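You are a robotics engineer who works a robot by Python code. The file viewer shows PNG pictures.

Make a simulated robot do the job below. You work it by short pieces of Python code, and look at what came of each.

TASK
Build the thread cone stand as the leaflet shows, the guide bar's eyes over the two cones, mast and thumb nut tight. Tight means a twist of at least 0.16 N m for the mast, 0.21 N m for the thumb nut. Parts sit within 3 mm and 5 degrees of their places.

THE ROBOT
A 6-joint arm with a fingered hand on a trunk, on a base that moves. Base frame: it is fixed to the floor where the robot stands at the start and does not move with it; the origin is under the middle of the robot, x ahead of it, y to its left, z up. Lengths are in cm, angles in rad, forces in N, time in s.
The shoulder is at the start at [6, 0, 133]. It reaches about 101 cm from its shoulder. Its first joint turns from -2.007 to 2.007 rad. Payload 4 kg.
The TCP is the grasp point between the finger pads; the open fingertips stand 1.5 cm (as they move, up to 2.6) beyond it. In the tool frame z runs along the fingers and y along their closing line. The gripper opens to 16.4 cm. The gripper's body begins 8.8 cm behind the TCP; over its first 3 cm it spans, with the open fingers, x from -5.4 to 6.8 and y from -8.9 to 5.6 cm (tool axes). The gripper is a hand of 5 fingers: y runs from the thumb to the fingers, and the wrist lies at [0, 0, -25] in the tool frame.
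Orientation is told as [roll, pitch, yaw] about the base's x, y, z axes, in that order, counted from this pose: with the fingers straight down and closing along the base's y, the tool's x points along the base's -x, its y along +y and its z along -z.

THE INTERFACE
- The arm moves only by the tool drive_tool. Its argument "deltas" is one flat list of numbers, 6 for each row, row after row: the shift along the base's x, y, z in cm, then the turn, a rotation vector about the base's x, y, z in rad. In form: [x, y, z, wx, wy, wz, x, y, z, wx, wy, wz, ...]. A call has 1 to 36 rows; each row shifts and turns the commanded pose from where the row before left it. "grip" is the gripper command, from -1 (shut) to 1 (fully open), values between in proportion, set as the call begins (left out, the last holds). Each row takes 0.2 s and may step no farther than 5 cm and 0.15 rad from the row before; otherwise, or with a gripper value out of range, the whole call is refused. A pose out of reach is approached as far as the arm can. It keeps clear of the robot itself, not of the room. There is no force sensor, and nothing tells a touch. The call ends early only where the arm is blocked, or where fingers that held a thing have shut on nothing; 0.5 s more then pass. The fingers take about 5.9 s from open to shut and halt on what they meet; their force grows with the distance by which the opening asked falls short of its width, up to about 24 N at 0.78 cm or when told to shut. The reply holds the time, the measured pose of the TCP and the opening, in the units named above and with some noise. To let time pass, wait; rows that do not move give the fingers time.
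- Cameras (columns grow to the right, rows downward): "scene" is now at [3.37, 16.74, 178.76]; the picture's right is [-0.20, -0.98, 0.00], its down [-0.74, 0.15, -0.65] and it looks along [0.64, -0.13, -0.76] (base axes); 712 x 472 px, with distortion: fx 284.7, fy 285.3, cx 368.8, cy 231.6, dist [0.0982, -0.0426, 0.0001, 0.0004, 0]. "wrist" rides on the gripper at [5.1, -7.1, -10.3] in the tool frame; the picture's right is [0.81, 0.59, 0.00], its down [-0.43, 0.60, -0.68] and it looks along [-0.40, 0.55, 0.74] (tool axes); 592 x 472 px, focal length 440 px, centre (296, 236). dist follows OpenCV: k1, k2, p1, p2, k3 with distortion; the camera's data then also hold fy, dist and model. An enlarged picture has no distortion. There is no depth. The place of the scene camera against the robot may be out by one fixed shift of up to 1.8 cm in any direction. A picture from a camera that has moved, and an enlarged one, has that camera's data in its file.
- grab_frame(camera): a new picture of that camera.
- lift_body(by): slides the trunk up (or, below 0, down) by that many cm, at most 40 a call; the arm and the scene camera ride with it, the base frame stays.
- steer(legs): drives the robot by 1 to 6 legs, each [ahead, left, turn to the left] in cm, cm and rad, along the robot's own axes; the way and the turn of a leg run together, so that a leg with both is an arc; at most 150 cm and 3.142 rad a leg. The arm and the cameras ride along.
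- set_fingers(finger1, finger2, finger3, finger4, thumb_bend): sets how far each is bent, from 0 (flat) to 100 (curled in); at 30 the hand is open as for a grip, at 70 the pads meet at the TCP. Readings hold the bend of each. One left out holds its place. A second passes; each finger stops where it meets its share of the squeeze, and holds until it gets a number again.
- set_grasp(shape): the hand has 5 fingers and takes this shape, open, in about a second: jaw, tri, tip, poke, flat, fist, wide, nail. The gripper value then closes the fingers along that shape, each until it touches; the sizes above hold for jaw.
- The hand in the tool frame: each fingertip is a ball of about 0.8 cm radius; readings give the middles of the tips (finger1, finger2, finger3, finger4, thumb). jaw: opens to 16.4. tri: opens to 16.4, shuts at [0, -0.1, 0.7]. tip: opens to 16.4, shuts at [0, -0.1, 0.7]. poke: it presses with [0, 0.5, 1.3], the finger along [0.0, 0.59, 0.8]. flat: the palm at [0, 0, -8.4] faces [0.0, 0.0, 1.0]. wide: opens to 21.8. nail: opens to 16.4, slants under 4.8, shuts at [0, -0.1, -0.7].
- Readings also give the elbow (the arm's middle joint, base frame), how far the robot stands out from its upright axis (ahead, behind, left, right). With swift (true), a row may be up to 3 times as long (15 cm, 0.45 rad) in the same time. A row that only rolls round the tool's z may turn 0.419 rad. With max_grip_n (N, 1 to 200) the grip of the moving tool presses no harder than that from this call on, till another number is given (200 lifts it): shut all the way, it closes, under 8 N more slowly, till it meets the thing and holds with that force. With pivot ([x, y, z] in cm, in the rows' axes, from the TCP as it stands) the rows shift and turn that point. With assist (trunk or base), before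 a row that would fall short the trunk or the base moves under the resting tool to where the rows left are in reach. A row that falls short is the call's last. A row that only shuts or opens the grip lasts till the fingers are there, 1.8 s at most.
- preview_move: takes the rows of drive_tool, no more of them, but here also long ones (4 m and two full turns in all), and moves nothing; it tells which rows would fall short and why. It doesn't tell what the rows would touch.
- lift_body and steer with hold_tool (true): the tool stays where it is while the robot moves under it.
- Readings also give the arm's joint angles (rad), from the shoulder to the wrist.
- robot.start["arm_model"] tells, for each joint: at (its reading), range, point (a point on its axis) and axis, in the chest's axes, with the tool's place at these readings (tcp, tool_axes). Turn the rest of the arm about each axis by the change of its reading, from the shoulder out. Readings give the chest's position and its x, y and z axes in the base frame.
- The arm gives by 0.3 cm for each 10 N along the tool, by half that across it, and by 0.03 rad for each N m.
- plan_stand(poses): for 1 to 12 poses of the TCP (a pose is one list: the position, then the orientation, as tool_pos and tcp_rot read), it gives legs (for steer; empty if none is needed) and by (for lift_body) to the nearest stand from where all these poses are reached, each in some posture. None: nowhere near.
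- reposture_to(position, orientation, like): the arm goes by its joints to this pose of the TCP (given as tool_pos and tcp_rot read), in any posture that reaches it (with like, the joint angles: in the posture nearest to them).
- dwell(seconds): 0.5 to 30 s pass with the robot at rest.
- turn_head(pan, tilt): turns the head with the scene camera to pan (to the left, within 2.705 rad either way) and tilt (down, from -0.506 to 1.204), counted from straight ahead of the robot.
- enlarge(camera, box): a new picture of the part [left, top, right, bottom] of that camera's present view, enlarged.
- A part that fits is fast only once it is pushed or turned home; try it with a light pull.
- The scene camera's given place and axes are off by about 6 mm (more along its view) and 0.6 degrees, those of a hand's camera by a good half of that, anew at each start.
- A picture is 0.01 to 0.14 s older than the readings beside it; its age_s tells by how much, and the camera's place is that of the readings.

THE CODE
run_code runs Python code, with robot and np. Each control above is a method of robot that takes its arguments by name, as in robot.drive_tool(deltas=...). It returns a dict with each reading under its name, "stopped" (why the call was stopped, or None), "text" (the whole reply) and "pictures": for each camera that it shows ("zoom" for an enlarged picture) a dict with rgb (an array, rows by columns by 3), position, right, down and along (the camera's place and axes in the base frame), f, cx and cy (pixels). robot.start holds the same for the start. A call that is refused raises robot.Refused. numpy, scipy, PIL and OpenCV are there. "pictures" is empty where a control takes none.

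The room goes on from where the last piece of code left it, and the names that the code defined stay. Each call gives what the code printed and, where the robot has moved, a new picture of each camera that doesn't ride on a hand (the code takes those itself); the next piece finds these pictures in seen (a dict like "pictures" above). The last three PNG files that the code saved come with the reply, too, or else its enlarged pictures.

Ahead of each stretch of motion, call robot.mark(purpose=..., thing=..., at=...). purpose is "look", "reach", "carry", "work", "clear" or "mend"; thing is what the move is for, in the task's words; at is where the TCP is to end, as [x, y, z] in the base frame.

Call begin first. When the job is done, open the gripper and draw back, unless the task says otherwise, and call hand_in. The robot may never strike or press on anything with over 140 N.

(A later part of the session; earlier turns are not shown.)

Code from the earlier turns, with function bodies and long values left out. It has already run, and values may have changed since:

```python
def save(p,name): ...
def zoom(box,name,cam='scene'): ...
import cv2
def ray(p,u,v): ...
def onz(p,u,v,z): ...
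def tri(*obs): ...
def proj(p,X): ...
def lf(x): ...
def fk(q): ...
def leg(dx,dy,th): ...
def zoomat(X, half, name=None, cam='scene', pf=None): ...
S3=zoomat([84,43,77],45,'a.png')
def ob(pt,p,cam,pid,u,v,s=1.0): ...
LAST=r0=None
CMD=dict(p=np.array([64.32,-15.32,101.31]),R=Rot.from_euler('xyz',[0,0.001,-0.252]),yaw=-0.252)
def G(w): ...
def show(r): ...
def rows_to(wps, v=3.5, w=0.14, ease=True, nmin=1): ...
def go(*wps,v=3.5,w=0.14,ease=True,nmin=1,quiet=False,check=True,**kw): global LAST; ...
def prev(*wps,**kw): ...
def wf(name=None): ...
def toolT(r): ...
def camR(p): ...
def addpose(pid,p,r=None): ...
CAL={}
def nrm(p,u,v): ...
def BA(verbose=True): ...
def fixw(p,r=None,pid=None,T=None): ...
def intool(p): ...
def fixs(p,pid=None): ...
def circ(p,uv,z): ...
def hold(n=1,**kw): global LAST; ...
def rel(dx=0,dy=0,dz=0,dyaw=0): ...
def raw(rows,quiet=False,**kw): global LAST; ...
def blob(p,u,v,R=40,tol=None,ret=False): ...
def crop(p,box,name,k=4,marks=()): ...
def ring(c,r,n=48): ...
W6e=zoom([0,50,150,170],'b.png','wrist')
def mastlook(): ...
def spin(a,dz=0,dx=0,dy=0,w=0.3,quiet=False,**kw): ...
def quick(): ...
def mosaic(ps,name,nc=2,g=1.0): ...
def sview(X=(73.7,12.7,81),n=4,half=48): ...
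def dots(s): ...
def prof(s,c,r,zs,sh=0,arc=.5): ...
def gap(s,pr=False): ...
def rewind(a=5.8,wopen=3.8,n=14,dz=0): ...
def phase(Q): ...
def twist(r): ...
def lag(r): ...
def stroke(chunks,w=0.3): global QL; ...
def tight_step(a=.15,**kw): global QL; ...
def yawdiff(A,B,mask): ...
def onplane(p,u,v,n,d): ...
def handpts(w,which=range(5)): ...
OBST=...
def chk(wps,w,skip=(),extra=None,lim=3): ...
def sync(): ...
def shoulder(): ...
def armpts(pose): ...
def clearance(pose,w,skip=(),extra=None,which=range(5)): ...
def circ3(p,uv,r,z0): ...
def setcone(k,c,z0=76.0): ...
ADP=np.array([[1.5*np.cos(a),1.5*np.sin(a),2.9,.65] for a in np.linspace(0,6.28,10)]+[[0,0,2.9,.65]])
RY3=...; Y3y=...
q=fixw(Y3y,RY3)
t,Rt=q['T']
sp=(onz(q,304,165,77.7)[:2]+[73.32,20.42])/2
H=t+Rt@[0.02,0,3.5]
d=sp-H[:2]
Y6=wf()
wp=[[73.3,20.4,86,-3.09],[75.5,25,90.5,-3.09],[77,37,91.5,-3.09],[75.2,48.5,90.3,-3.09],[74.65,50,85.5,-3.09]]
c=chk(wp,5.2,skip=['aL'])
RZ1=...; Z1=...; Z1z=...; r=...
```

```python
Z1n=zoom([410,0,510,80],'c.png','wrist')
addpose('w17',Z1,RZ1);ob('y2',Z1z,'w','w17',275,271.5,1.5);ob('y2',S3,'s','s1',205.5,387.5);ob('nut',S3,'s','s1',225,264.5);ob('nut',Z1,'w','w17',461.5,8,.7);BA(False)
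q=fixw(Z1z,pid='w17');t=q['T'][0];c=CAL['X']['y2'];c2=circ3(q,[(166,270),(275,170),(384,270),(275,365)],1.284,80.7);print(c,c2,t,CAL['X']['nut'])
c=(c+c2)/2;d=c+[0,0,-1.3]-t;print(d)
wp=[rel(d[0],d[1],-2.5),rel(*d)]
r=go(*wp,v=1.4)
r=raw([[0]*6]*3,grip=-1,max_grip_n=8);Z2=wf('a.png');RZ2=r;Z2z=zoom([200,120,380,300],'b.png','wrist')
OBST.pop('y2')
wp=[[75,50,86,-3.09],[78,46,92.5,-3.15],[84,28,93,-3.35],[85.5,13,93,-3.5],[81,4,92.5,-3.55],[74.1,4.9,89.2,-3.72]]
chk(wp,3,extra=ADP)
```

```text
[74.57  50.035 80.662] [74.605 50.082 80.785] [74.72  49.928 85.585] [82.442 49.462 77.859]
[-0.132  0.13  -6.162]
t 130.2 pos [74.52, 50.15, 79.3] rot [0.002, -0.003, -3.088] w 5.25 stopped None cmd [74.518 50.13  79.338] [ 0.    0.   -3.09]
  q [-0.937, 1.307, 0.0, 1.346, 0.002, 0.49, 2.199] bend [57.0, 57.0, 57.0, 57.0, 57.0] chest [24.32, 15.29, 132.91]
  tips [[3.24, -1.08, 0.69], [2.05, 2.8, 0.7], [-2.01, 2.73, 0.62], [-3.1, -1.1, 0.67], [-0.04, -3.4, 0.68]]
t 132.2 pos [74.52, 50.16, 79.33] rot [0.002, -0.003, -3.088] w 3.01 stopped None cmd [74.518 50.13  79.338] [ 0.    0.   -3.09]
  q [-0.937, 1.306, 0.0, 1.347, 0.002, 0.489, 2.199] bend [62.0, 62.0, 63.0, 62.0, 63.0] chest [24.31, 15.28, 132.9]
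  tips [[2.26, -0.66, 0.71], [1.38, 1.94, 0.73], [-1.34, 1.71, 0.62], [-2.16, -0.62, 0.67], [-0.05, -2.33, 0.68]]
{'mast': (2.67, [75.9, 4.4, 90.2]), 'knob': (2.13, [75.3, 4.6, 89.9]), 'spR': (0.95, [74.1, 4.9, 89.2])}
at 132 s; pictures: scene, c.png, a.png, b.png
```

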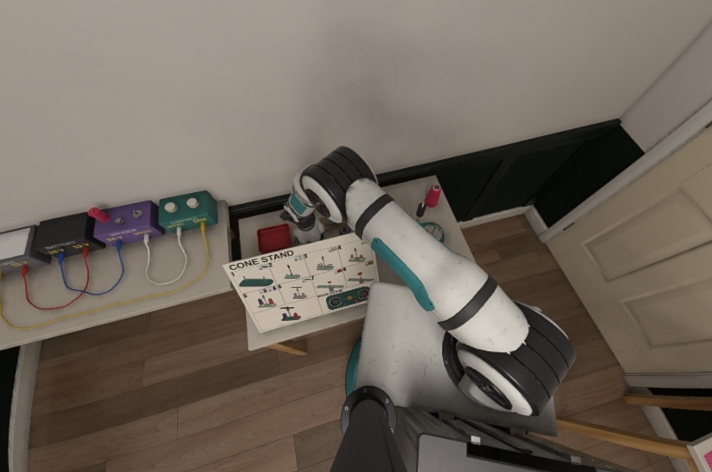

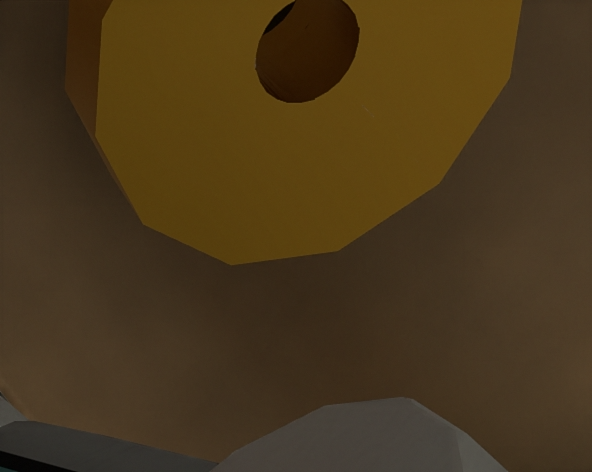

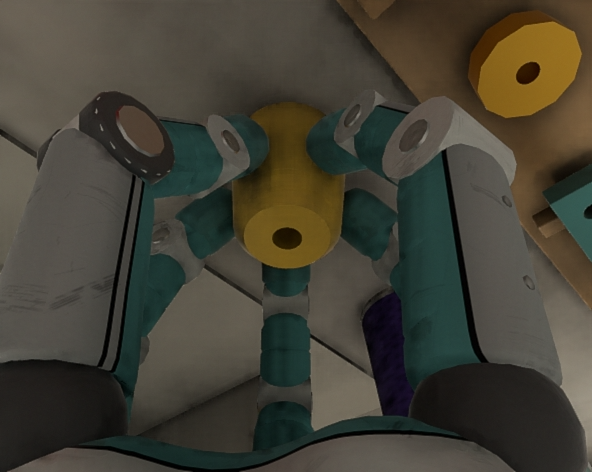

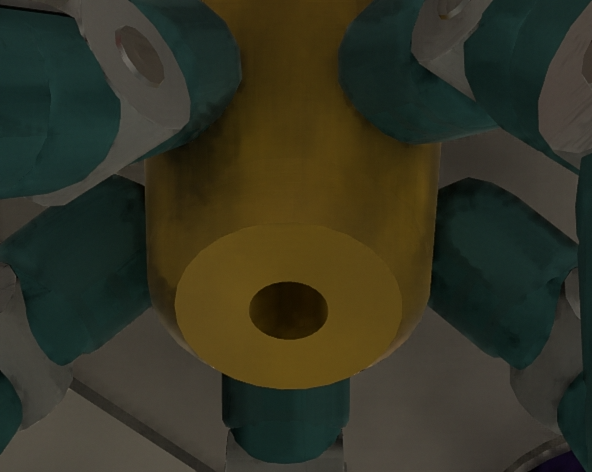

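```python
Z2n=zoom([442,0,592,125],'c.png','wrist');addpose('w18',Z2,RZ2)
print(circ3(intool(Z2z),[(175,305),(289,224),(402,306),(288,389)],1.284,-1.2))
robot.mark(purpose='carry',thing='second cone adapter',at=[74.1,4.9,80.9])
wp[-1]=[74.15,4.93,89.0,-3.72]
r=go(*wp,v=3.3);Z3=wf('a.png');RZ3=r;Z3z=zoom([200,120,380,300],'x.png','wrist');Z3y=zoom([218,30,358,142],'x.png','wrist');mosaic([Z3,Z3z],'a.png');save(Z3y,'b.png');save(Z2n,'c.png')
```

```text
[-0.018  0.134 -1.318]
t 137.0 pos [74.19, 4.94, 89.0] rot [0.002, 0.003, 2.565] w 2.93 stopped None cmd [74.15  4.93 89.  ] [0.    0.    2.563]
  q [-0.061, 0.897, 0.0, 1.963, -0.007, 0.278, 1.962] bend [62.0, 62.0, 63.0, 62.0, 63.0] chest [24.27, 15.09, 132.7]
  tips [[2.32, -0.66, 0.7], [1.49, 2.0, 0.72], [-1.34, 1.71, 0.62], [-2.16, -0.62, 0.67], [-0.05, -2.33, 0.68]]
at 137 s; pictures: scene, a.png, b.png, c.png
```

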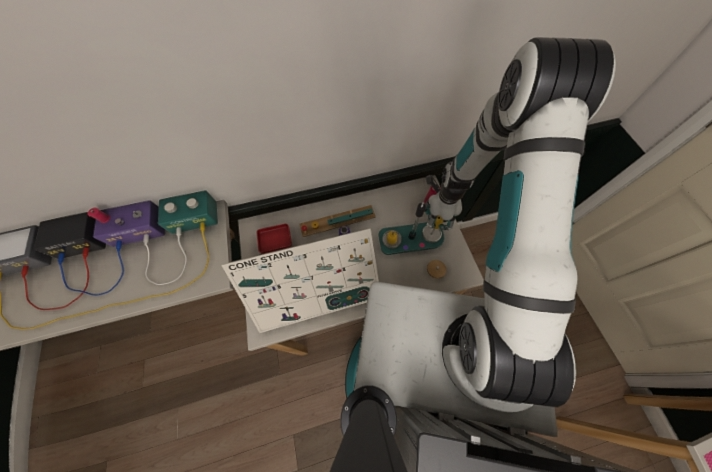

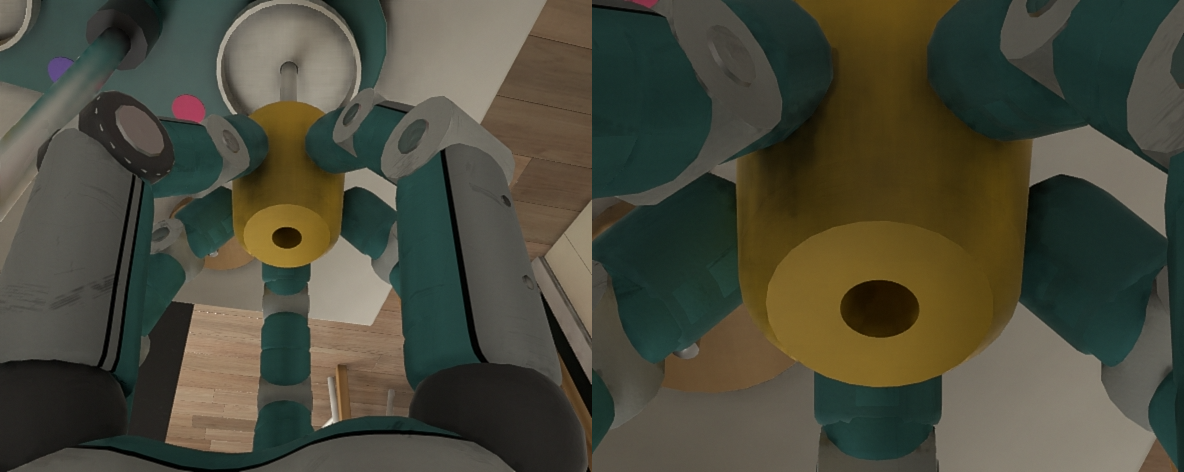

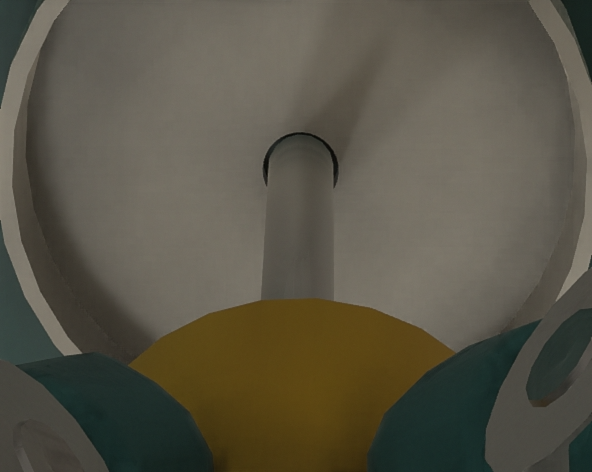

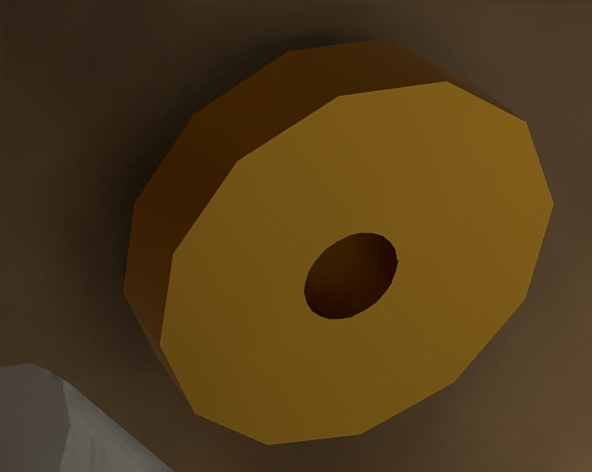

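```python
q=fixw(Z3y,RZ3);t,Rt=q['T'];print('tool',t,onz(q,301,167,77.7))
b=circ(intool(Z3y),[(130,365),(175,329),(240,303),(300,298),(360,305),(422,327),(455,352)],3.4);print('bottom in tool',b)
sp=onz(q,301,167,77.7)[:2]*.7+np.array([74.06,4.9])*.3;H=t+Rt@[0.02,0.08,3.4];d=sp-H[:2];print(d)
r=go(rel(d[0],d[1],-.6),rel(d[0],d[1],-2.0),v=.45)
Z4=wf();h0=blob(Z3,287,237,22);h1=blob(Z4,287,237,22);print(h0,h1)
if np.hypot(h0[0]-h1[0],h0[1]-h1[1])<4 and r['tool_pos'][2]<87.25:
    r=go(rel(0,0,-6.05),v=.9)
Z5=wf();RZ5=r;mosaic([Z4,Z5],'a.png')
```

```text
tool [74.162  4.926 88.981] [74.119  4.914 77.7  ]
bottom in tool (array([0.069, 0.02 , 2.   ]), 0.012)
[-0.038  0.073]
t 138.5 pos [74.05, 4.93, 86.99] rot [0.006, -0.001, 2.567] w 2.93 stopped None cmd [74.112  5.003 87.   ] [0.    0.    2.563]
  q [-0.065, 0.949, 0.0, 1.937, -0.016, 0.257, 1.972] bend [62.0, 62.0, 63.0, 62.0, 63.0] chest [24.25, 15.05, 132.7]
  tips [[2.32, -0.66, 0.7], [1.34, 1.92, 0.69], [-1.34, 1.71, 0.62], [-2.16, -0.62, 0.67], [-0.05, -2.33, 0.68]]
(286.5519348268839, 237.08961303462323) (286.2857142857143, 237.0)
t 140.4 pos [74.04, 4.8, 81.15] rot [0.004, -0.001, 2.567] w 2.93 stopped None cmd [74.112  5.003 80.95 ] [0.    0.    2.563]
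  q [-0.063, 1.11, 0.0, 1.841, -0.016, 0.19, 1.972] bend [62.0, 62.0, 63.0, 62.0, 63.0] chest [24.26, 15.05, 132.7]
  tips [[2.32, -0.66, 0.7], [1.34, 1.92, 0.69], [-1.34, 1.71, 0.62], [-2.16, -0.62, 0.67], [-0.05, -2.33, 0.68]]
at 140 s; pictures: scene, a.png
```

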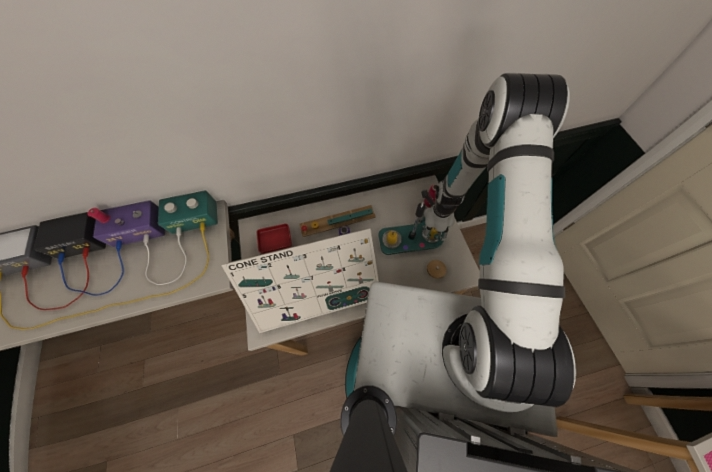

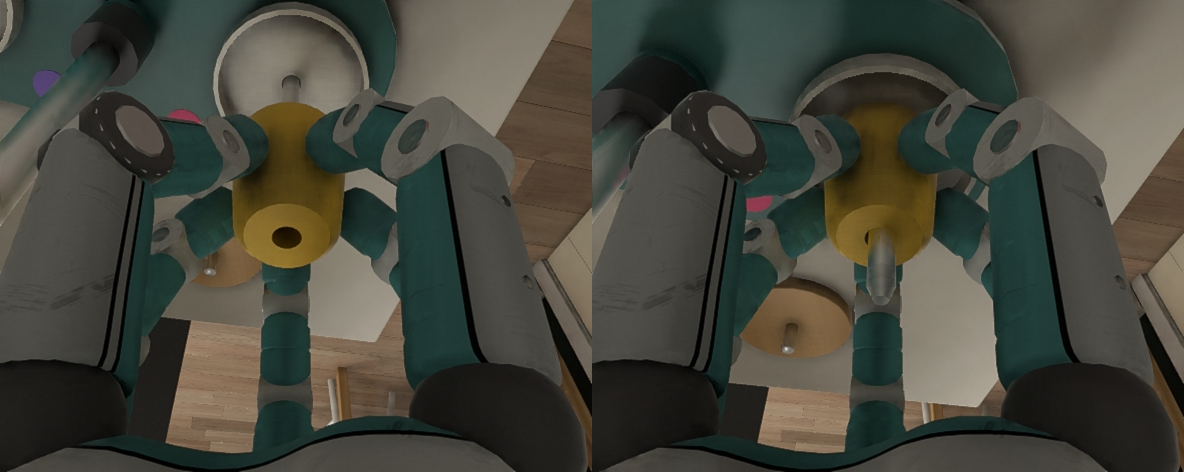

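```python
robot.mark(purpose='clear',thing='second cone adapter',at=[74.1,4.9,88])
raw([[0]*6]*2,grip=G(6.2),quiet=True);Z6=wf()
OBST['aR']=((74.08,4.9),76,82.3,1.9)
wp=[[74.1,4.9,86,-3.72],[77.5,3.3,90,-3.65],[85,2.2,90.7,-3.55],[89.1,2.08,90.2,-3.5]]
c=chk(wp,6.2,skip=['aR']);prev(*wp)
if c>.7:
    robot.mark(purpose='reach',thing='red cone',at=[89.1,2.1,84.2])
    r=go(*wp,v=3);C1=wf();RC1=r;C1z=zoom([200,50,380,210],'b.png','wrist');mosaic([Z6,C1],'a.png');S13=sview((75,12,82));save(S13,'c.png')
```

```text
{'mast': (2.59, [75.5, 4.1, 88.7]), 'knob': (2.1, [74.1, 5.0, 83.0]), 'foot': (2.9, [74.1, 5.0, 81.6]), 'spR': (2.63, [74.1, 5.0, 81.6]), 'coneRd': (2.08, [87.1, 2.1, 90.5])}
8 rows every row is in reach
fingertips at the last pose, as now bent (base frame): [[93.0, 1.9, 89.6], [90.1, -1.7, 89.7], [85.9, 0.0, 89.7], [86.1, 4.5, 89.6], [90.5, 5.8, 89.7]]
t 144.7 pos [89.21, 2.27, 90.23] rot [0.0, -0.001, 2.784] w 6.29 stopped None cmd [89.1   2.08 90.2 ] [0.    0.    2.783]
  q [-0.063, 1.094, 0.0, 1.414, -0.002, 0.632, 1.738] bend [55.0, 55.0, 55.0, 55.0, 54.0] chest [24.32, 15.07, 132.7]
  tips [[3.76, -1.22, 0.7], [2.31, 3.19, 0.55], [-2.31, 3.1, 0.6], [-3.74, -1.18, 0.67], [0.03, -3.95, 0.58]]
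at 145 s; pictures: scene, b.png, a.png, c.png
```

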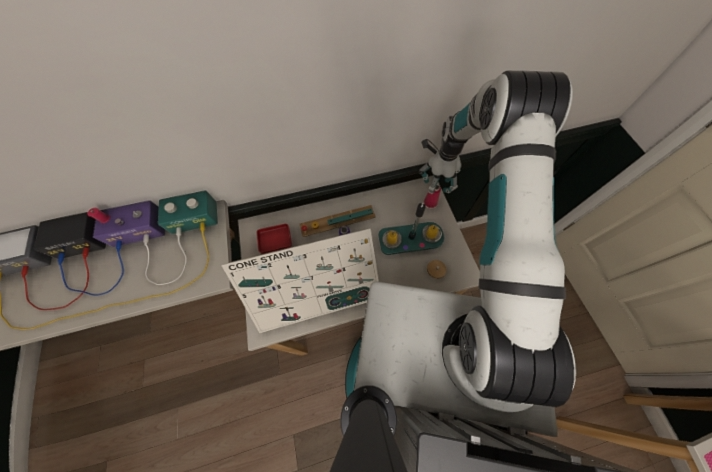

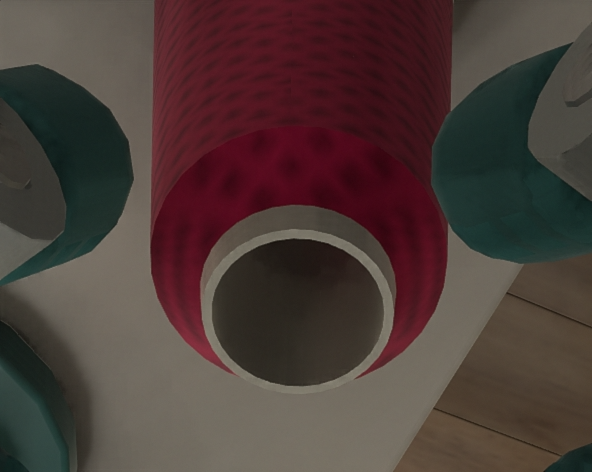

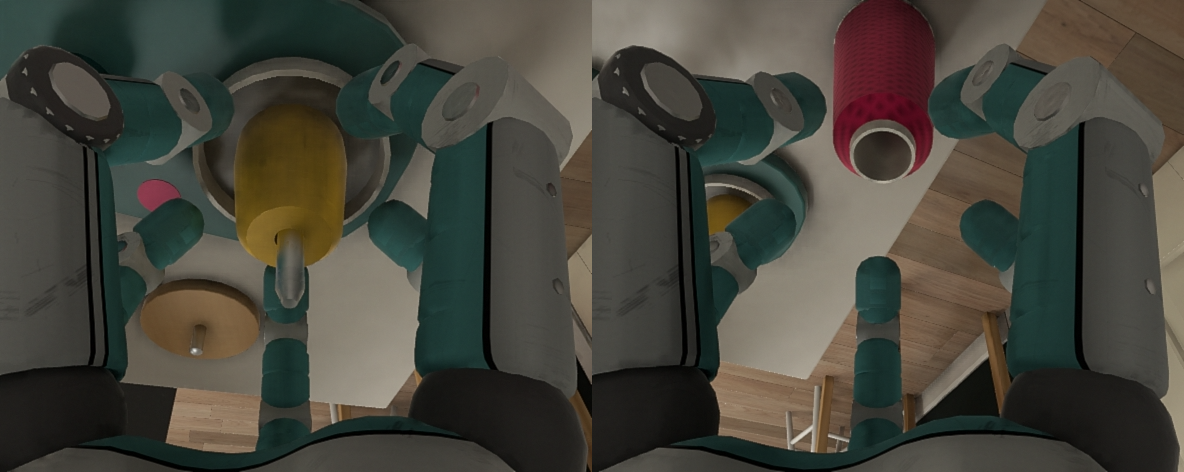

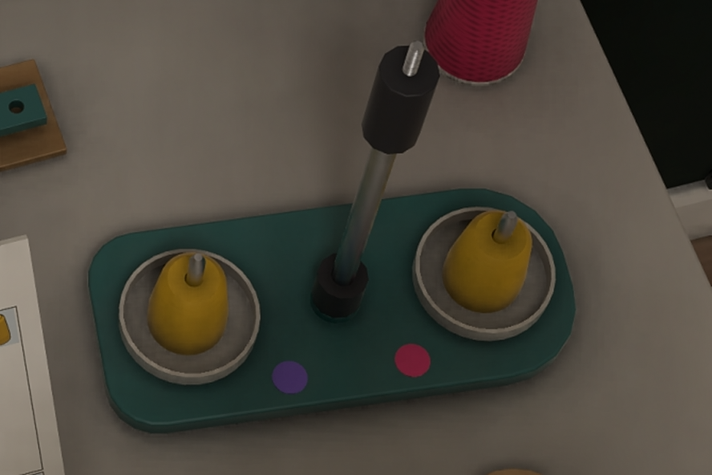

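```python
print(dots(S13))
addpose('w19',C1,RC1);q=fixw(C1z,pid='w19');TOP=[(201,314),(298,229),(395,314),(298,393.5)];cc=circ(q,TOP,86.95);u,v=proj(q,[*cc[0][:2],86.95]);ob('coneR',C1z,'w','w19',u,v,1.5);ob('nut',Z2n,'w','w18',351,276.5,2);BA(False)
q=fixw(C1z,pid='w19');t=q['T'][0];c=CAL['X']['coneR'];print(c,t,circ(q,TOP,c[2]),CAL['X']['nut'])
for z in(85.3,85.6,86): print(z,circ(q,[(150,262),(183,176),(300,126),(416,175),(448,262),(190,343),(410,343)],z))
d=np.array([c[0],c[1],84.0])-t;print(d)
r=go(rel(d[0],d[1],-2.2),rel(*d),v=1.5)
r=raw([[0]*6]*3,grip=-1,max_grip_n=10);C2=wf('a.png');RC2=r
CONE=np.array([[2.3*np.cos(a),2.3*np.sin(a),7.4,.65] for a in np.linspace(0,6.28,12)]+[[0,0,7.4,.65],[0,0,4,2.6]])
setcone('coneR',None)
wp=[[88.9,2.1,88,-3.5],[85,2.3,94,-3.5],[78.5,3.6,94.6,-3.6],[74.1,4.92,93.7,-3.72]]
chk(wp,4,extra=CONE)
```

```text
(array([-0.102,  0.075,  0.   ]), np.float64(-0.4166099454942918))
[89.148  2.052 86.922] [89.247  2.256 90.243] (array([89.147,  2.051,  1.233]), 0.009) [82.427 49.467 77.866]
85.3 (array([88.952,  1.92 ,  2.044]), 0.024)
85.6 (array([89.1  ,  2.013,  2.005]), 0.023)
86 (array([89.298,  2.137,  1.954]), 0.023)
[-0.1   -0.204 -6.243]
t 146.1 pos [89.02, 1.89, 84.05] rot [0.0, -0.002, 2.784] w 6.29 stopped None cmd [89.     1.876 83.957] [0.    0.    2.783]
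  q [-0.059, 1.237, 0.0, 1.321, -0.002, 0.581, 1.735] bend [55.0, 55.0, 55.0, 55.0, 54.0] chest [24.3, 15.15, 132.93]
  tips [[3.76, -1.22, 0.7], [2.31, 3.19, 0.55], [-2.31, 3.1, 0.6], [-3.74, -1.18, 0.67], [0.03, -3.95, 0.58]]
t 148.3 pos [89.0, 1.9, 84.03] rot [0.0, -0.001, 2.784] w 4.03 stopped None cmd [89.     1.876 83.957] [0.    0.    2.783]
  q [-0.059, 1.237, 0.0, 1.323, -0.002, 0.579, 1.735] bend [61.0, 61.0, 62.0, 61.0, 60.0] chest [24.29, 15.15, 132.92]
  tips [[2.6, -0.73, 0.58], [1.64, 2.09, 0.65], [-1.48, 2.13, 0.58], [-2.51, -0.83, 0.6], [0.01, -2.77, 0.56]]
{'knob': (1.93, [75.4, 4.5, 94.1]), 'spR': (0.95, [74.1, 4.9, 93.7])}
at 148 s; pictures: scene, a.png
```

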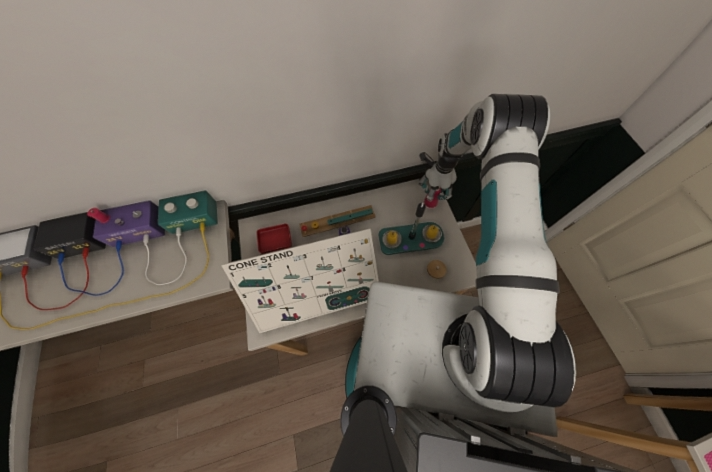

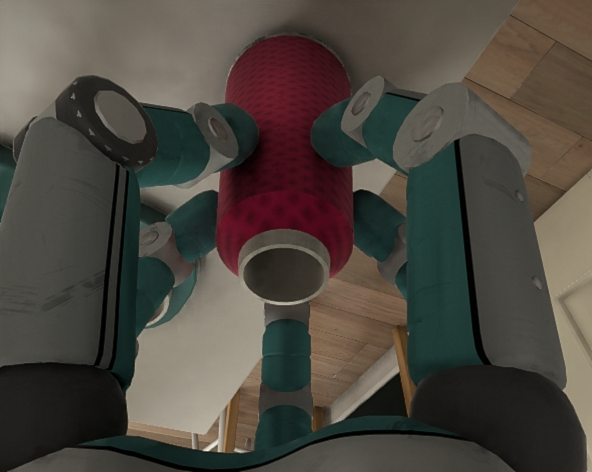

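```python
def tshift(A,B,box,m=25):
    a=cv2.cvtColor(np.array(A['rgb']),cv2.COLOR_RGB2GRAY);b=cv2.cvtColor(np.array(B['rgb']),cv2.COLOR_RGB2GRAY);l,tp,rr,bt=box
    res=cv2.matchTemplate(b[tp-m:bt+m,l-m:rr+m],a[tp:bt,l:rr],cv2.TM_CCOEFF_NORMED);_,mx,_,loc=cv2.minMaxLoc(res);return loc[0]-m,loc[1]-m,round(mx,2)
robot.mark(purpose='carry',thing='red cone',at=[74.1,4.9,85.6])
r=go(wp[0],[85.5,2.3,94,-3.5],v=2.2);C3=wf();sh=tshift(C2,C3,(232,215,336,295));print(sh)
if abs(sh[1])<10 and sh[2]>.6:
    r=go([78.5,3.6,94.4,-3.6],wp[3],v=2.4)
C4=wf();RC4=r;mosaic([C3,C4],'a.png');C4y=zoom([200,0,380,144],'b.png','wrist');S14=sview((75,8,84));save(S14,'c.png')
```

```text
t 150.2 pos [85.5, 2.29, 94.01] rot [0.0, -0.001, 2.784] w 4.03 stopped None cmd [85.5  2.3 94. ] [0.    0.    2.783]
  q [-0.052, 0.941, 0.0, 1.609, -0.002, 0.588, 1.728] bend [61.0, 61.0, 62.0, 61.0, 60.0] chest [24.27, 15.15, 132.92]
  tips [[2.6, -0.73, 0.58], [1.64, 2.09, 0.65], [-1.48, 2.13, 0.58], [-2.51, -0.83, 0.6], [0.01, -2.77, 0.56]]
(0, 0, 0.98)
t 151.8 pos [74.12, 4.83, 93.84] rot [0.0, -0.001, 2.559] w 4.0 stopped None cmd [74.1   4.92 93.7 ] [0.    0.    2.563]
  q [-0.059, 0.773, 0.0, 2.019, -0.002, 0.349, 1.96] bend [61.0, 61.0, 62.0, 61.0, 60.0] chest [24.18, 15.02, 133.05]
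  tips [[2.6, -0.73, 0.58], [1.44, 2.12, 0.59], [-1.48, 2.13, 0.58], [-2.48, -0.8, 0.69], [0.01, -2.77, 0.56]]
at 152 s; pictures: scene, a.png, b.png, c.png
```

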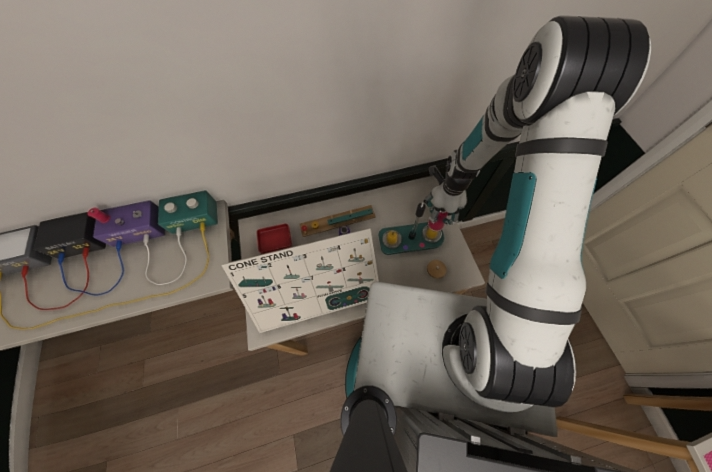

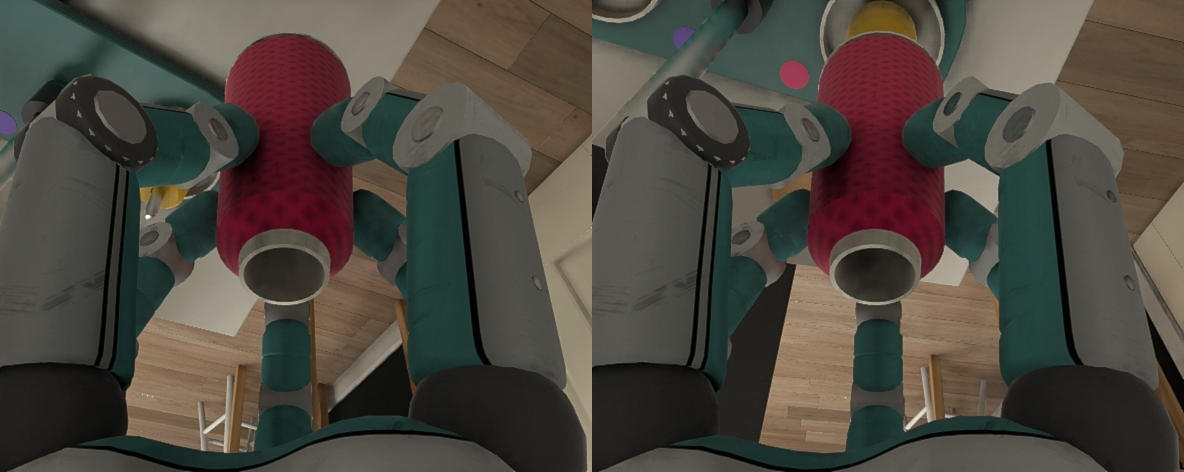

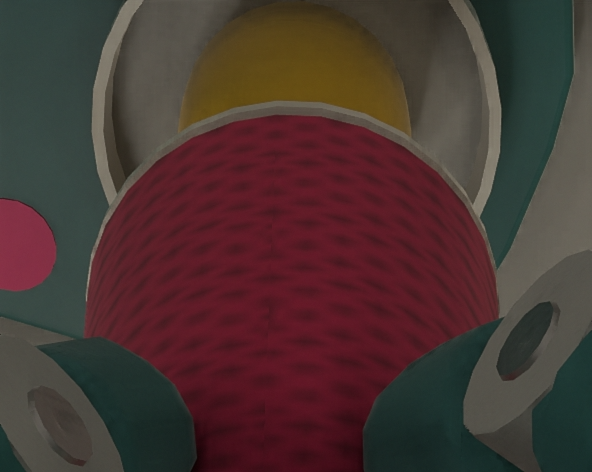

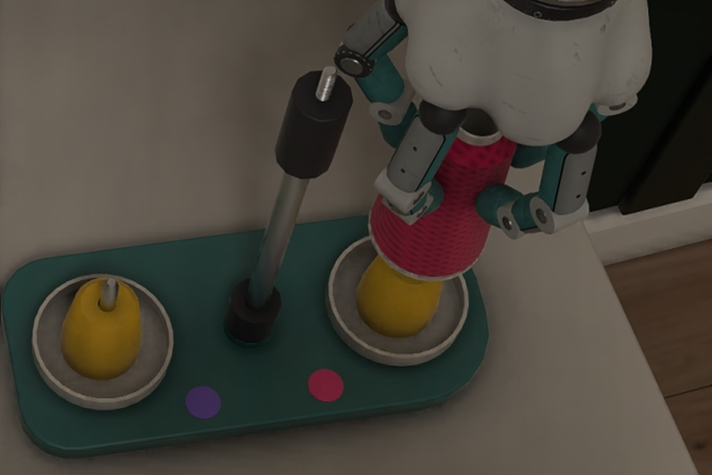

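```python
q=fixw(C4y,RC4);t,Rt=q['T']
b=circ(intool(C4y),[(88,275),(112,200),(178,133),(240,106),(293,101),(350,107),(412,138),(476,215),(496,270)],8.05);H=t+Rt@[*b[0][:2],8.05];print(b,H,'dish',circ(q,[(93,110),(108,35),(102,185),(501,125),(487,35),(490,190)],78.6))
d=np.array([74.08,4.9])-H[:2];print(d)
r=go(rel(d[0],d[1],-1.5),rel(d[0],d[1],86.5-t[2]),v=1.0);C5=wf();sh=tshift(C4,C5,(232,215,336,295));print(sh)
if abs(sh[1])<3 and r['tool_pos'][2]<86.7:
    r=go(rel(0,0,-.85),v=.25);C6=wf();print(tshift(C4,C6,(232,215,336,295)))
wf('a.png');S15=sview((75,8,84));save(S15,'c.png')
```

```text
(array([ 0.009, -0.035,  2.828]), 0.022) [74.161  4.842 85.761] dish (array([74.113,  4.838,  3.577]), 0.024)
[-0.081  0.058]
t 154.0 pos [73.98, 4.98, 86.41] rot [0.003, -0.001, 2.562] w 4.01 stopped None cmd [74.019  4.978 86.388] [0.    0.    2.563]
  q [-0.063, 0.967, 0.0, 1.929, -0.003, 0.246, 1.963] bend [61.0, 61.0, 62.0, 61.0, 60.0] chest [24.21, 15.02, 133.05]
  tips [[2.6, -0.73, 0.58], [1.44, 2.12, 0.59], [-1.48, 2.13, 0.58], [-2.48, -0.8, 0.69], [0.01, -2.77, 0.56]]
(-1, 0, 0.96)
t 155.3 pos [74.15, 4.95, 85.73] rot [0.003, 0.0, 2.562] w 4.02 stopped None cmd [74.019  4.978 85.538] [0.    0.    2.563]
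  q [-0.061, 0.986, 0.0, 1.918, -0.003, 0.236, 1.962] bend [61.0, 61.0, 62.0, 61.0, 60.0] chest [24.19, 15.01, 133.05]
  tips [[2.58, -0.86, 0.58], [1.44, 2.12, 0.59], [-1.48, 2.13, 0.58], [-2.48, -0.8, 0.69], [-0.03, -2.77, 0.59]]
(-1, 0, 0.96)
at 155 s; pictures: scene, a.png, c.png
```

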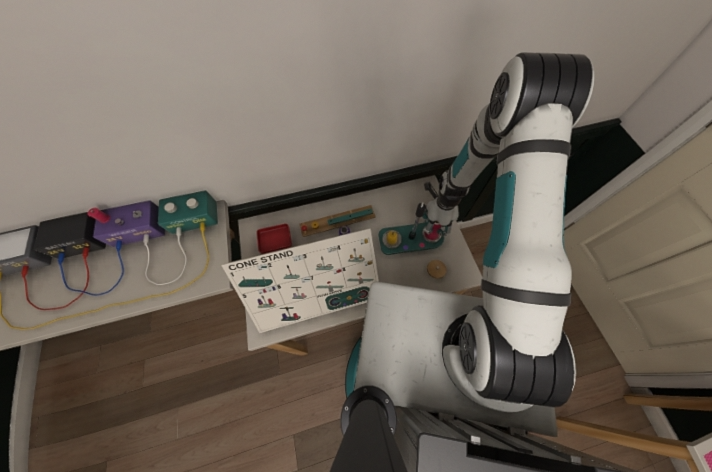

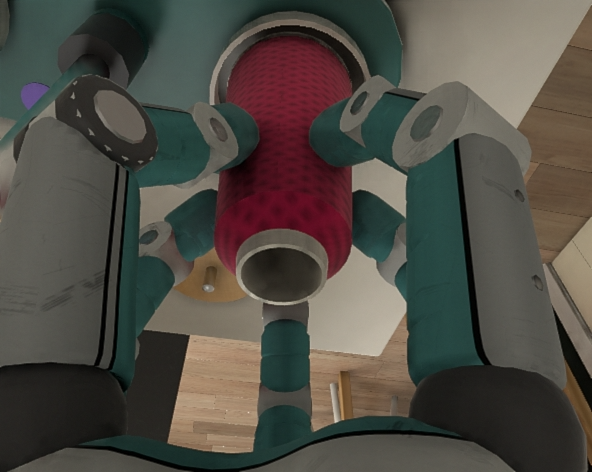

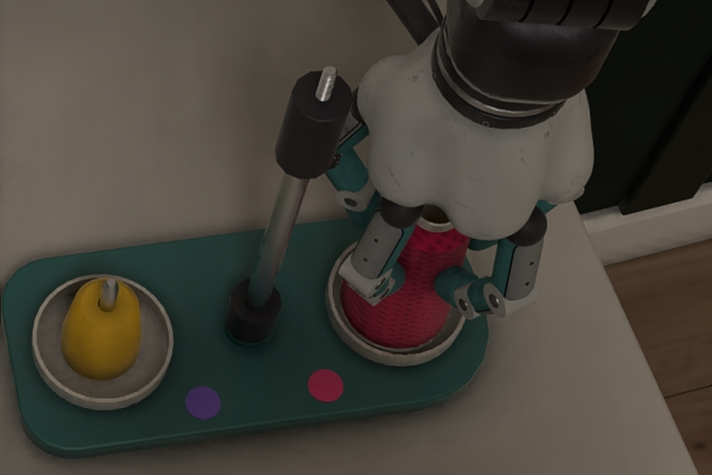

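```python
robot.mark(purpose='clear',thing='red cone',at=[74.1,4.9,92])
raw([[0]*6]*2,grip=G(6.2),quiet=True);C7=wf();RC7=LAST
setcone('coneR',(74.08,4.9),77.65)
wp=[[74.1,4.8,90,-3.72],[77,3.3,93.5,-3.65],[83,5,94.5,-3.55],[85.5,14,94.5,-3.5],[82.5,29,93,-3.4],[76,37,91.2,-3.35],[74.56,37.8,90.2,-3.35]]
c=chk(wp,6.2,skip=['aR','coneRb','coneRc']);prev(*wp);print({k:round(v,1) for k,v in clearance([74.56,37.8,84,-3.35],6.2).items() if v<4})
if c>.7:
    robot.mark(purpose='reach',thing='purple cone',at=[74.56,37.8,84])
    r=go(*wp,v=3.3);P1=wf();RP1=r;P1z=zoom([200,50,380,210],'b.png','wrist');mosaic([C7,P1],'a.png')
```

```text
{'mast': (2.67, [74.0, 5.0, 86.2]), 'knob': (2.12, [74.0, 5.0, 86.2]), 'spR': (2.74, [74.0, 5.0, 86.2]), 'conePd': (2.65, [75.1, 37.6, 90.6]), 'coneRd': (1.57, [74.0, 5.0, 86.2])}
17 rows every row is in reach
fingertips at the last pose, as now bent (base frame): [[78.4, 38.3, 89.7], [76.1, 34.2, 89.7], [71.7, 35.3, 89.7], [71.2, 39.8, 89.6], [75.4, 41.6, 89.6]]
{'conePa': np.float64(3.6), 'conePb': np.float64(0.7), 'conePc': np.float64(0.8), 'conePd': np.float64(1.6), 'fin': np.float64(3.9), 'fin2': np.float64(2.7), 'fin3': np.float64(3.9)}
t 161.0 pos [74.82, 37.74, 90.28] rot [0.004, 0.0, 2.933] w 6.23 stopped None cmd [74.56 37.8  90.2 ] [0.    0.    2.933]
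  q [-0.749, 0.934, 0.0, 1.785, -0.005, 0.422, 2.278] bend [55.0, 55.0, 55.0, 55.0, 55.0] chest [24.17, 15.35, 132.96]
  tips [[3.64, -1.34, 0.59], [2.31, 3.06, 0.59], [-2.29, 3.11, 0.6], [-3.67, -1.19, 0.78], [-0.03, -3.92, 0.69]]
at 161 s; pictures: scene, b.png, a.png
```

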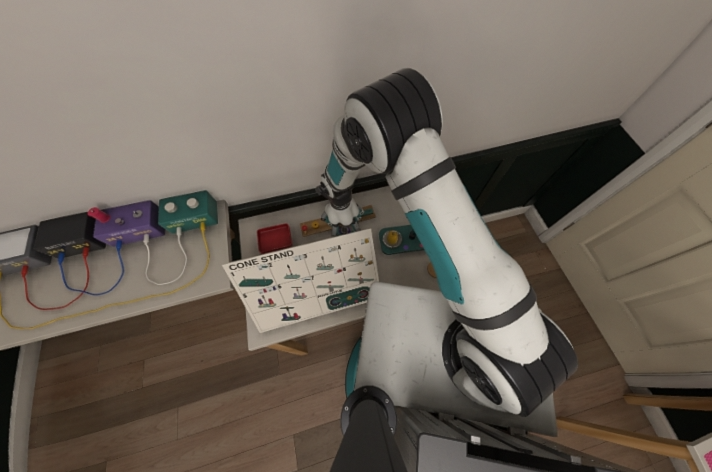

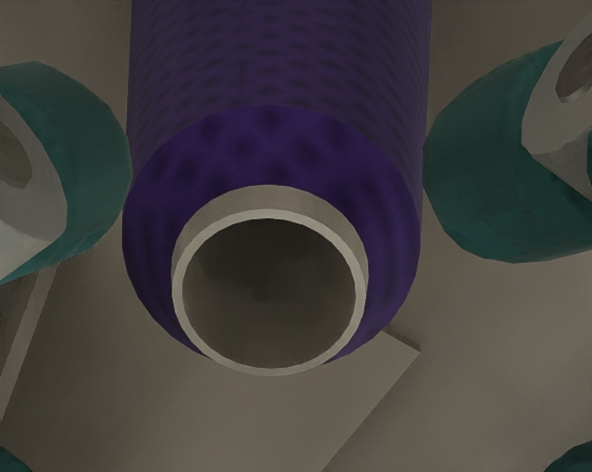

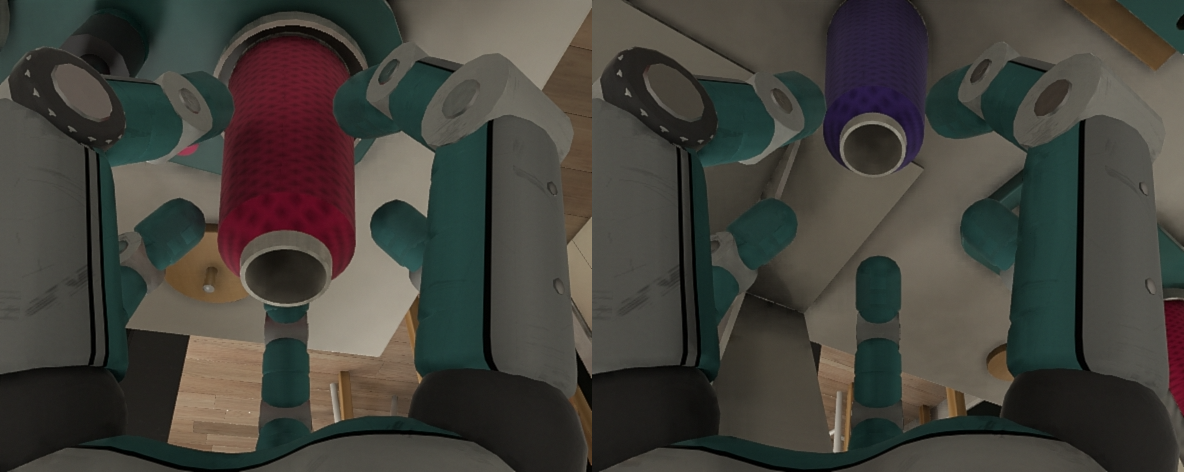

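```python
q=fixw(P1z,RP1);t=q['T'][0];TOP=[(172,293),(269,209),(367,293),(269,376)];c=circ3(q,TOP,1.233,86.9);c1=circ(q,TOP,86.92)[0];print(c,c1,t)
d=np.array([(c[0]+c1[0])/2,(c[1]+c1[1])/2,84.05])-t;print(d)
r=go(rel(d[0],d[1],-2.2),rel(*d),v=1.5)
r=raw([[0]*6]*3,grip=-1,max_grip_n=10);P2=wf('a.png');RP2=r
setcone('coneP',None)
wp=[[75.2,37.8,88,-3.35],[76,33,94,-3.3],[75.5,25,94.5,-3.15],[73.33,20.42,93.7,-3.09]]
chk(wp,4,extra=CONE)
```

```text
[74.727 37.91  86.856] [74.758 37.935  1.227] [74.872 37.722 90.263]
[-0.129  0.2   -6.213]
t 162.7 pos [74.5, 38.16, 84.11] rot [0.004, -0.002, 2.933] w 6.23 stopped None cmd [74.431 38.    83.987] [0.    0.    2.933]
  q [-0.754, 1.093, 0.0, 1.693, -0.003, 0.356, 2.283] bend [55.0, 55.0, 55.0, 55.0, 55.0] chest [24.18, 15.37, 132.96]
  tips [[3.64, -1.34, 0.59], [2.31, 3.06, 0.59], [-2.29, 3.11, 0.6], [-3.67, -1.19, 0.78], [-0.03, -3.92, 0.69]]
t 164.8 pos [74.5, 38.15, 84.11] rot [0.004, -0.002, 2.933] w 3.77 stopped None cmd [74.431 38.    83.987] [0.    0.    2.933]
  q [-0.754, 1.093, 0.0, 1.695, -0.002, 0.354, 2.281] bend [61.0, 61.0, 61.0, 62.0, 61.0] chest [24.18, 15.37, 132.95]
  tips [[2.61, -0.81, 0.72], [1.62, 2.25, 0.66], [-1.57, 2.04, 0.59], [-2.38, -0.86, 0.59], [-0.02, -2.58, 0.63]]
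{'knob': (2.04, [73.3, 20.4, 93.7]), 'spL': (0.95, [73.3, 20.4, 93.7])}
at 165 s; pictures: scene, a.png
```

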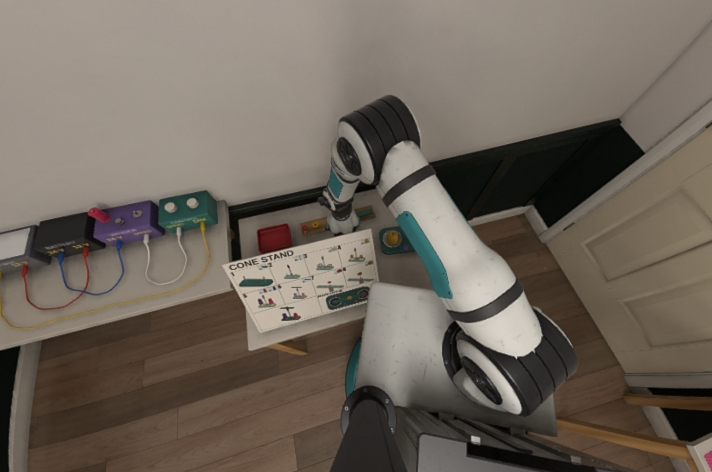

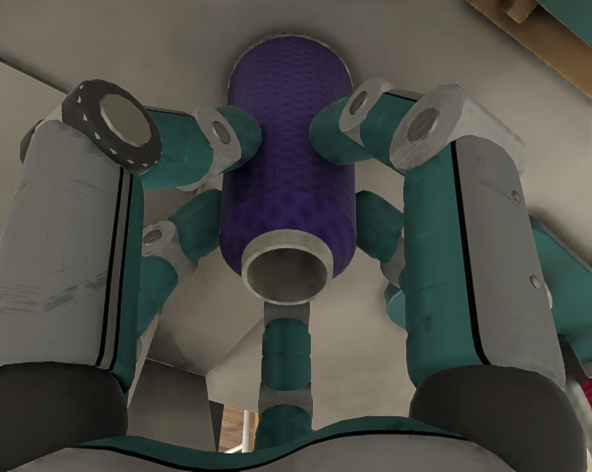

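```python
robot.mark(purpose='carry',thing='purple cone',at=[73.3,20.4,85.7])
wp[-1][2]=93.8
r=go(*wp,v=2.4);P4=wf();RP4=r;print(tshift(P2,P4,(232,215,336,295)));save(P4,'a.png');P4y=zoom([200,0,380,144],'b.png','wrist');S16=sview((84,42,78),half=45);save(S16,'c.png')
```

```text
t 167.7 pos [73.42, 20.34, 93.6] rot [0.006, -0.005, -3.092] w 3.79 stopped None cmd [73.33 20.42 93.8 ] [ 0.    0.   -3.09]
  q [-0.412, 0.761, 0.0, 2.051, -0.01, 0.332, 1.689] bend [61.0, 61.0, 61.0, 62.0, 61.0] chest [24.3, 15.08, 132.95]
  tips [[2.61, -0.82, 0.7], [1.62, 2.25, 0.66], [-1.57, 2.04, 0.59], [-2.39, -0.67, 0.55], [-0.02, -2.58, 0.63]]
(1, 0, 0.96)
at 168 s; pictures: scene, a.png, b.png, c.png
```

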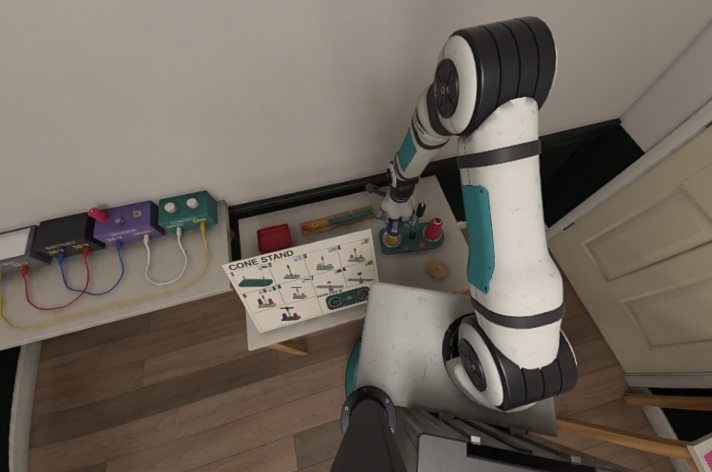

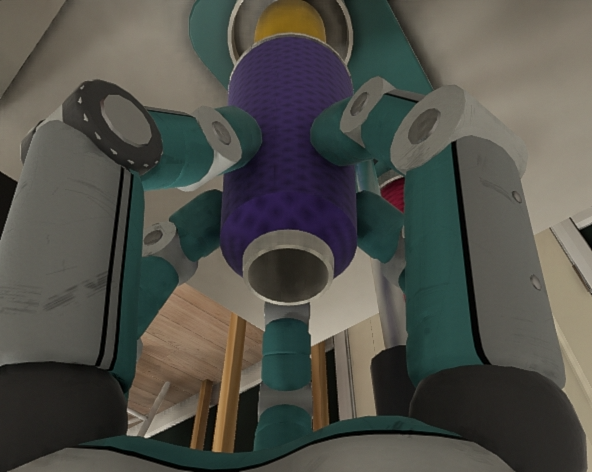

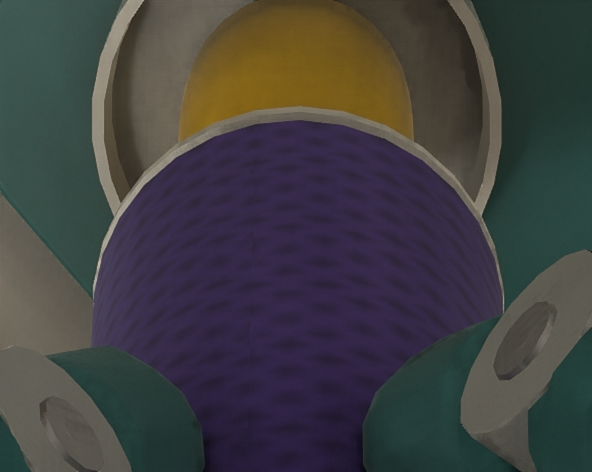

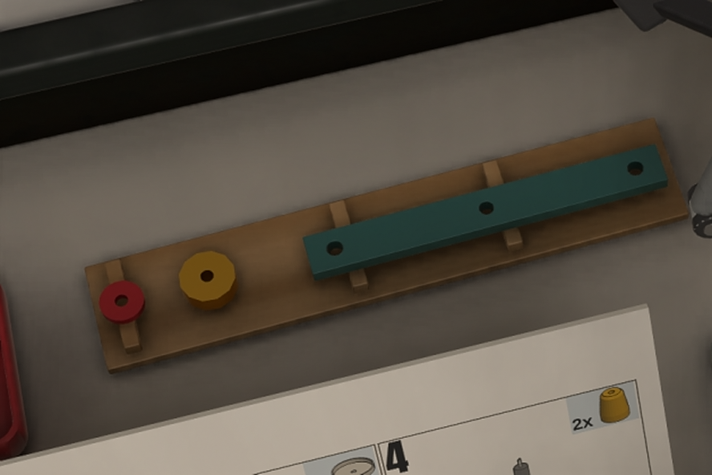

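```python
q=fixw(P4y,RP4);t,Rt=q['T']
b=circ(intool(P4y),[(94,280),(118,207),(184,138),(246,111),(299,106),(356,112),(418,144),(482,222),(502,280)],8.1);H=t+Rt@[*b[0][:2],8.1];dc=circ(q,[(92,115),(107,35),(101,185),(501,125),(487,35),(490,190)],78.6);print(b,H,'dish',dc)
d=(dc[0][:2]+[73.3,20.42])/2-H[:2];print(d)
r=go(rel(d[0],d[1],-1.5),rel(d[0],d[1],86.5-t[2]),v=1.0);P5=wf();sh=tshift(P4,P5,(232,215,336,295));print(sh)
if abs(sh[1])<3 and r['tool_pos'][2]<86.8:
    r=go(rel(0,0,85.6-CMD['p'][2]),v=.25);P6=wf();print(tshift(P4,P6,(232,215,336,295)))
    if r['tool_pos'][2]<85.95:
        robot.mark(purpose='clear',thing='purple cone',at=[73.3,20.4,92])
        raw([[0]*6]*2,grip=G(6.0),quiet=True)
P7=wf('a.png');RP7=LAST
q=fixw(W6e,pid='w6');zt=CAL['X']['eyeR'][2];print(CAL['X']['eyeR'],CAL['X']['barC'])
cs=[onz(q,u,v,zt) for u,v in[(129,15),(246,55),(109,460),(213,460)]];print(cs,np.linalg.norm(cs[0]-cs[1]))
for z in(77.2,77.4,77.6,77.8): print(z,onz(q,260,43,z))
print('holes',circ(q,[(160,92),(176,77),(206,104),(192,118)],zt),circ(q,[(146,400),(158,390),(181,410),(170,419)],zt))
print('rail top',onz(q,38,292,77.4),onz(q,38,318,77.4),'board',onz(q,347,15,76.4))
```

```text
(array([0.023, 0.075, 2.831]), 0.025) [73.364 20.28  85.587] dish (array([73.29 , 20.363,  3.568]), 0.025)
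[-0.069  0.111]
t 169.8 pos [73.33, 20.68, 86.65] rot [0.0, 0.001, -3.092] w 3.78 stopped None cmd [73.261 20.531 86.613] [ 0.    0.   -3.09]
  q [-0.414, 0.949, 0.0, 1.969, 0.005, 0.22, 1.676] bend [61.0, 61.0, 61.0, 62.0, 61.0] chest [24.31, 15.09, 132.95]
  tips [[2.6, -0.79, 0.67], [1.62, 2.25, 0.66], [-1.48, 2.07, 0.62], [-2.39, -0.67, 0.55], [-0.02, -2.58, 0.63]]
(0, 1, 0.95)
t 171.5 pos [73.36, 20.43, 85.75] rot [0.0, 0.001, -3.092] w 3.79 stopped None cmd [73.261 20.531 85.6  ] [ 0.    0.   -3.09]
  q [-0.41, 0.976, 0.0, 1.955, 0.005, 0.208, 1.674] bend [61.0, 61.0, 61.0, 62.0, 61.0] chest [24.29, 15.09, 132.95]
  tips [[2.6, -0.79, 0.67], [1.62, 2.25, 0.66], [-1.48, 2.07, 0.62], [-2.39, -0.67, 0.55], [-0.02, -2.58, 0.63]]
(0, 1, 0.97)
[86.258 27.885 78.193] [84.741 35.503 78.123]
[array([87.552, 26.818, 78.193]), array([85.497, 26.297, 78.193]), array([85.373, 37.717, 78.193]), array([83.409, 36.319, 78.193])] 2.1205211372403
77.2 [85.543 26.504 77.2  ]
77.4 [85.503 26.382 77.4  ]
77.6 [85.462 26.261 77.6  ]
77.8 [85.422 26.139 77.8  ]
holes (array([86.271, 27.888,  0.421]), 0.008) (array([84.733, 35.44 ,  0.374]), 0.005)
rail top [87.885 34.768 77.4  ] [87.742 35.449 77.4  ] board [84.435 25.394 76.4  ]
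at 173 s; pictures: scene, a.png
```

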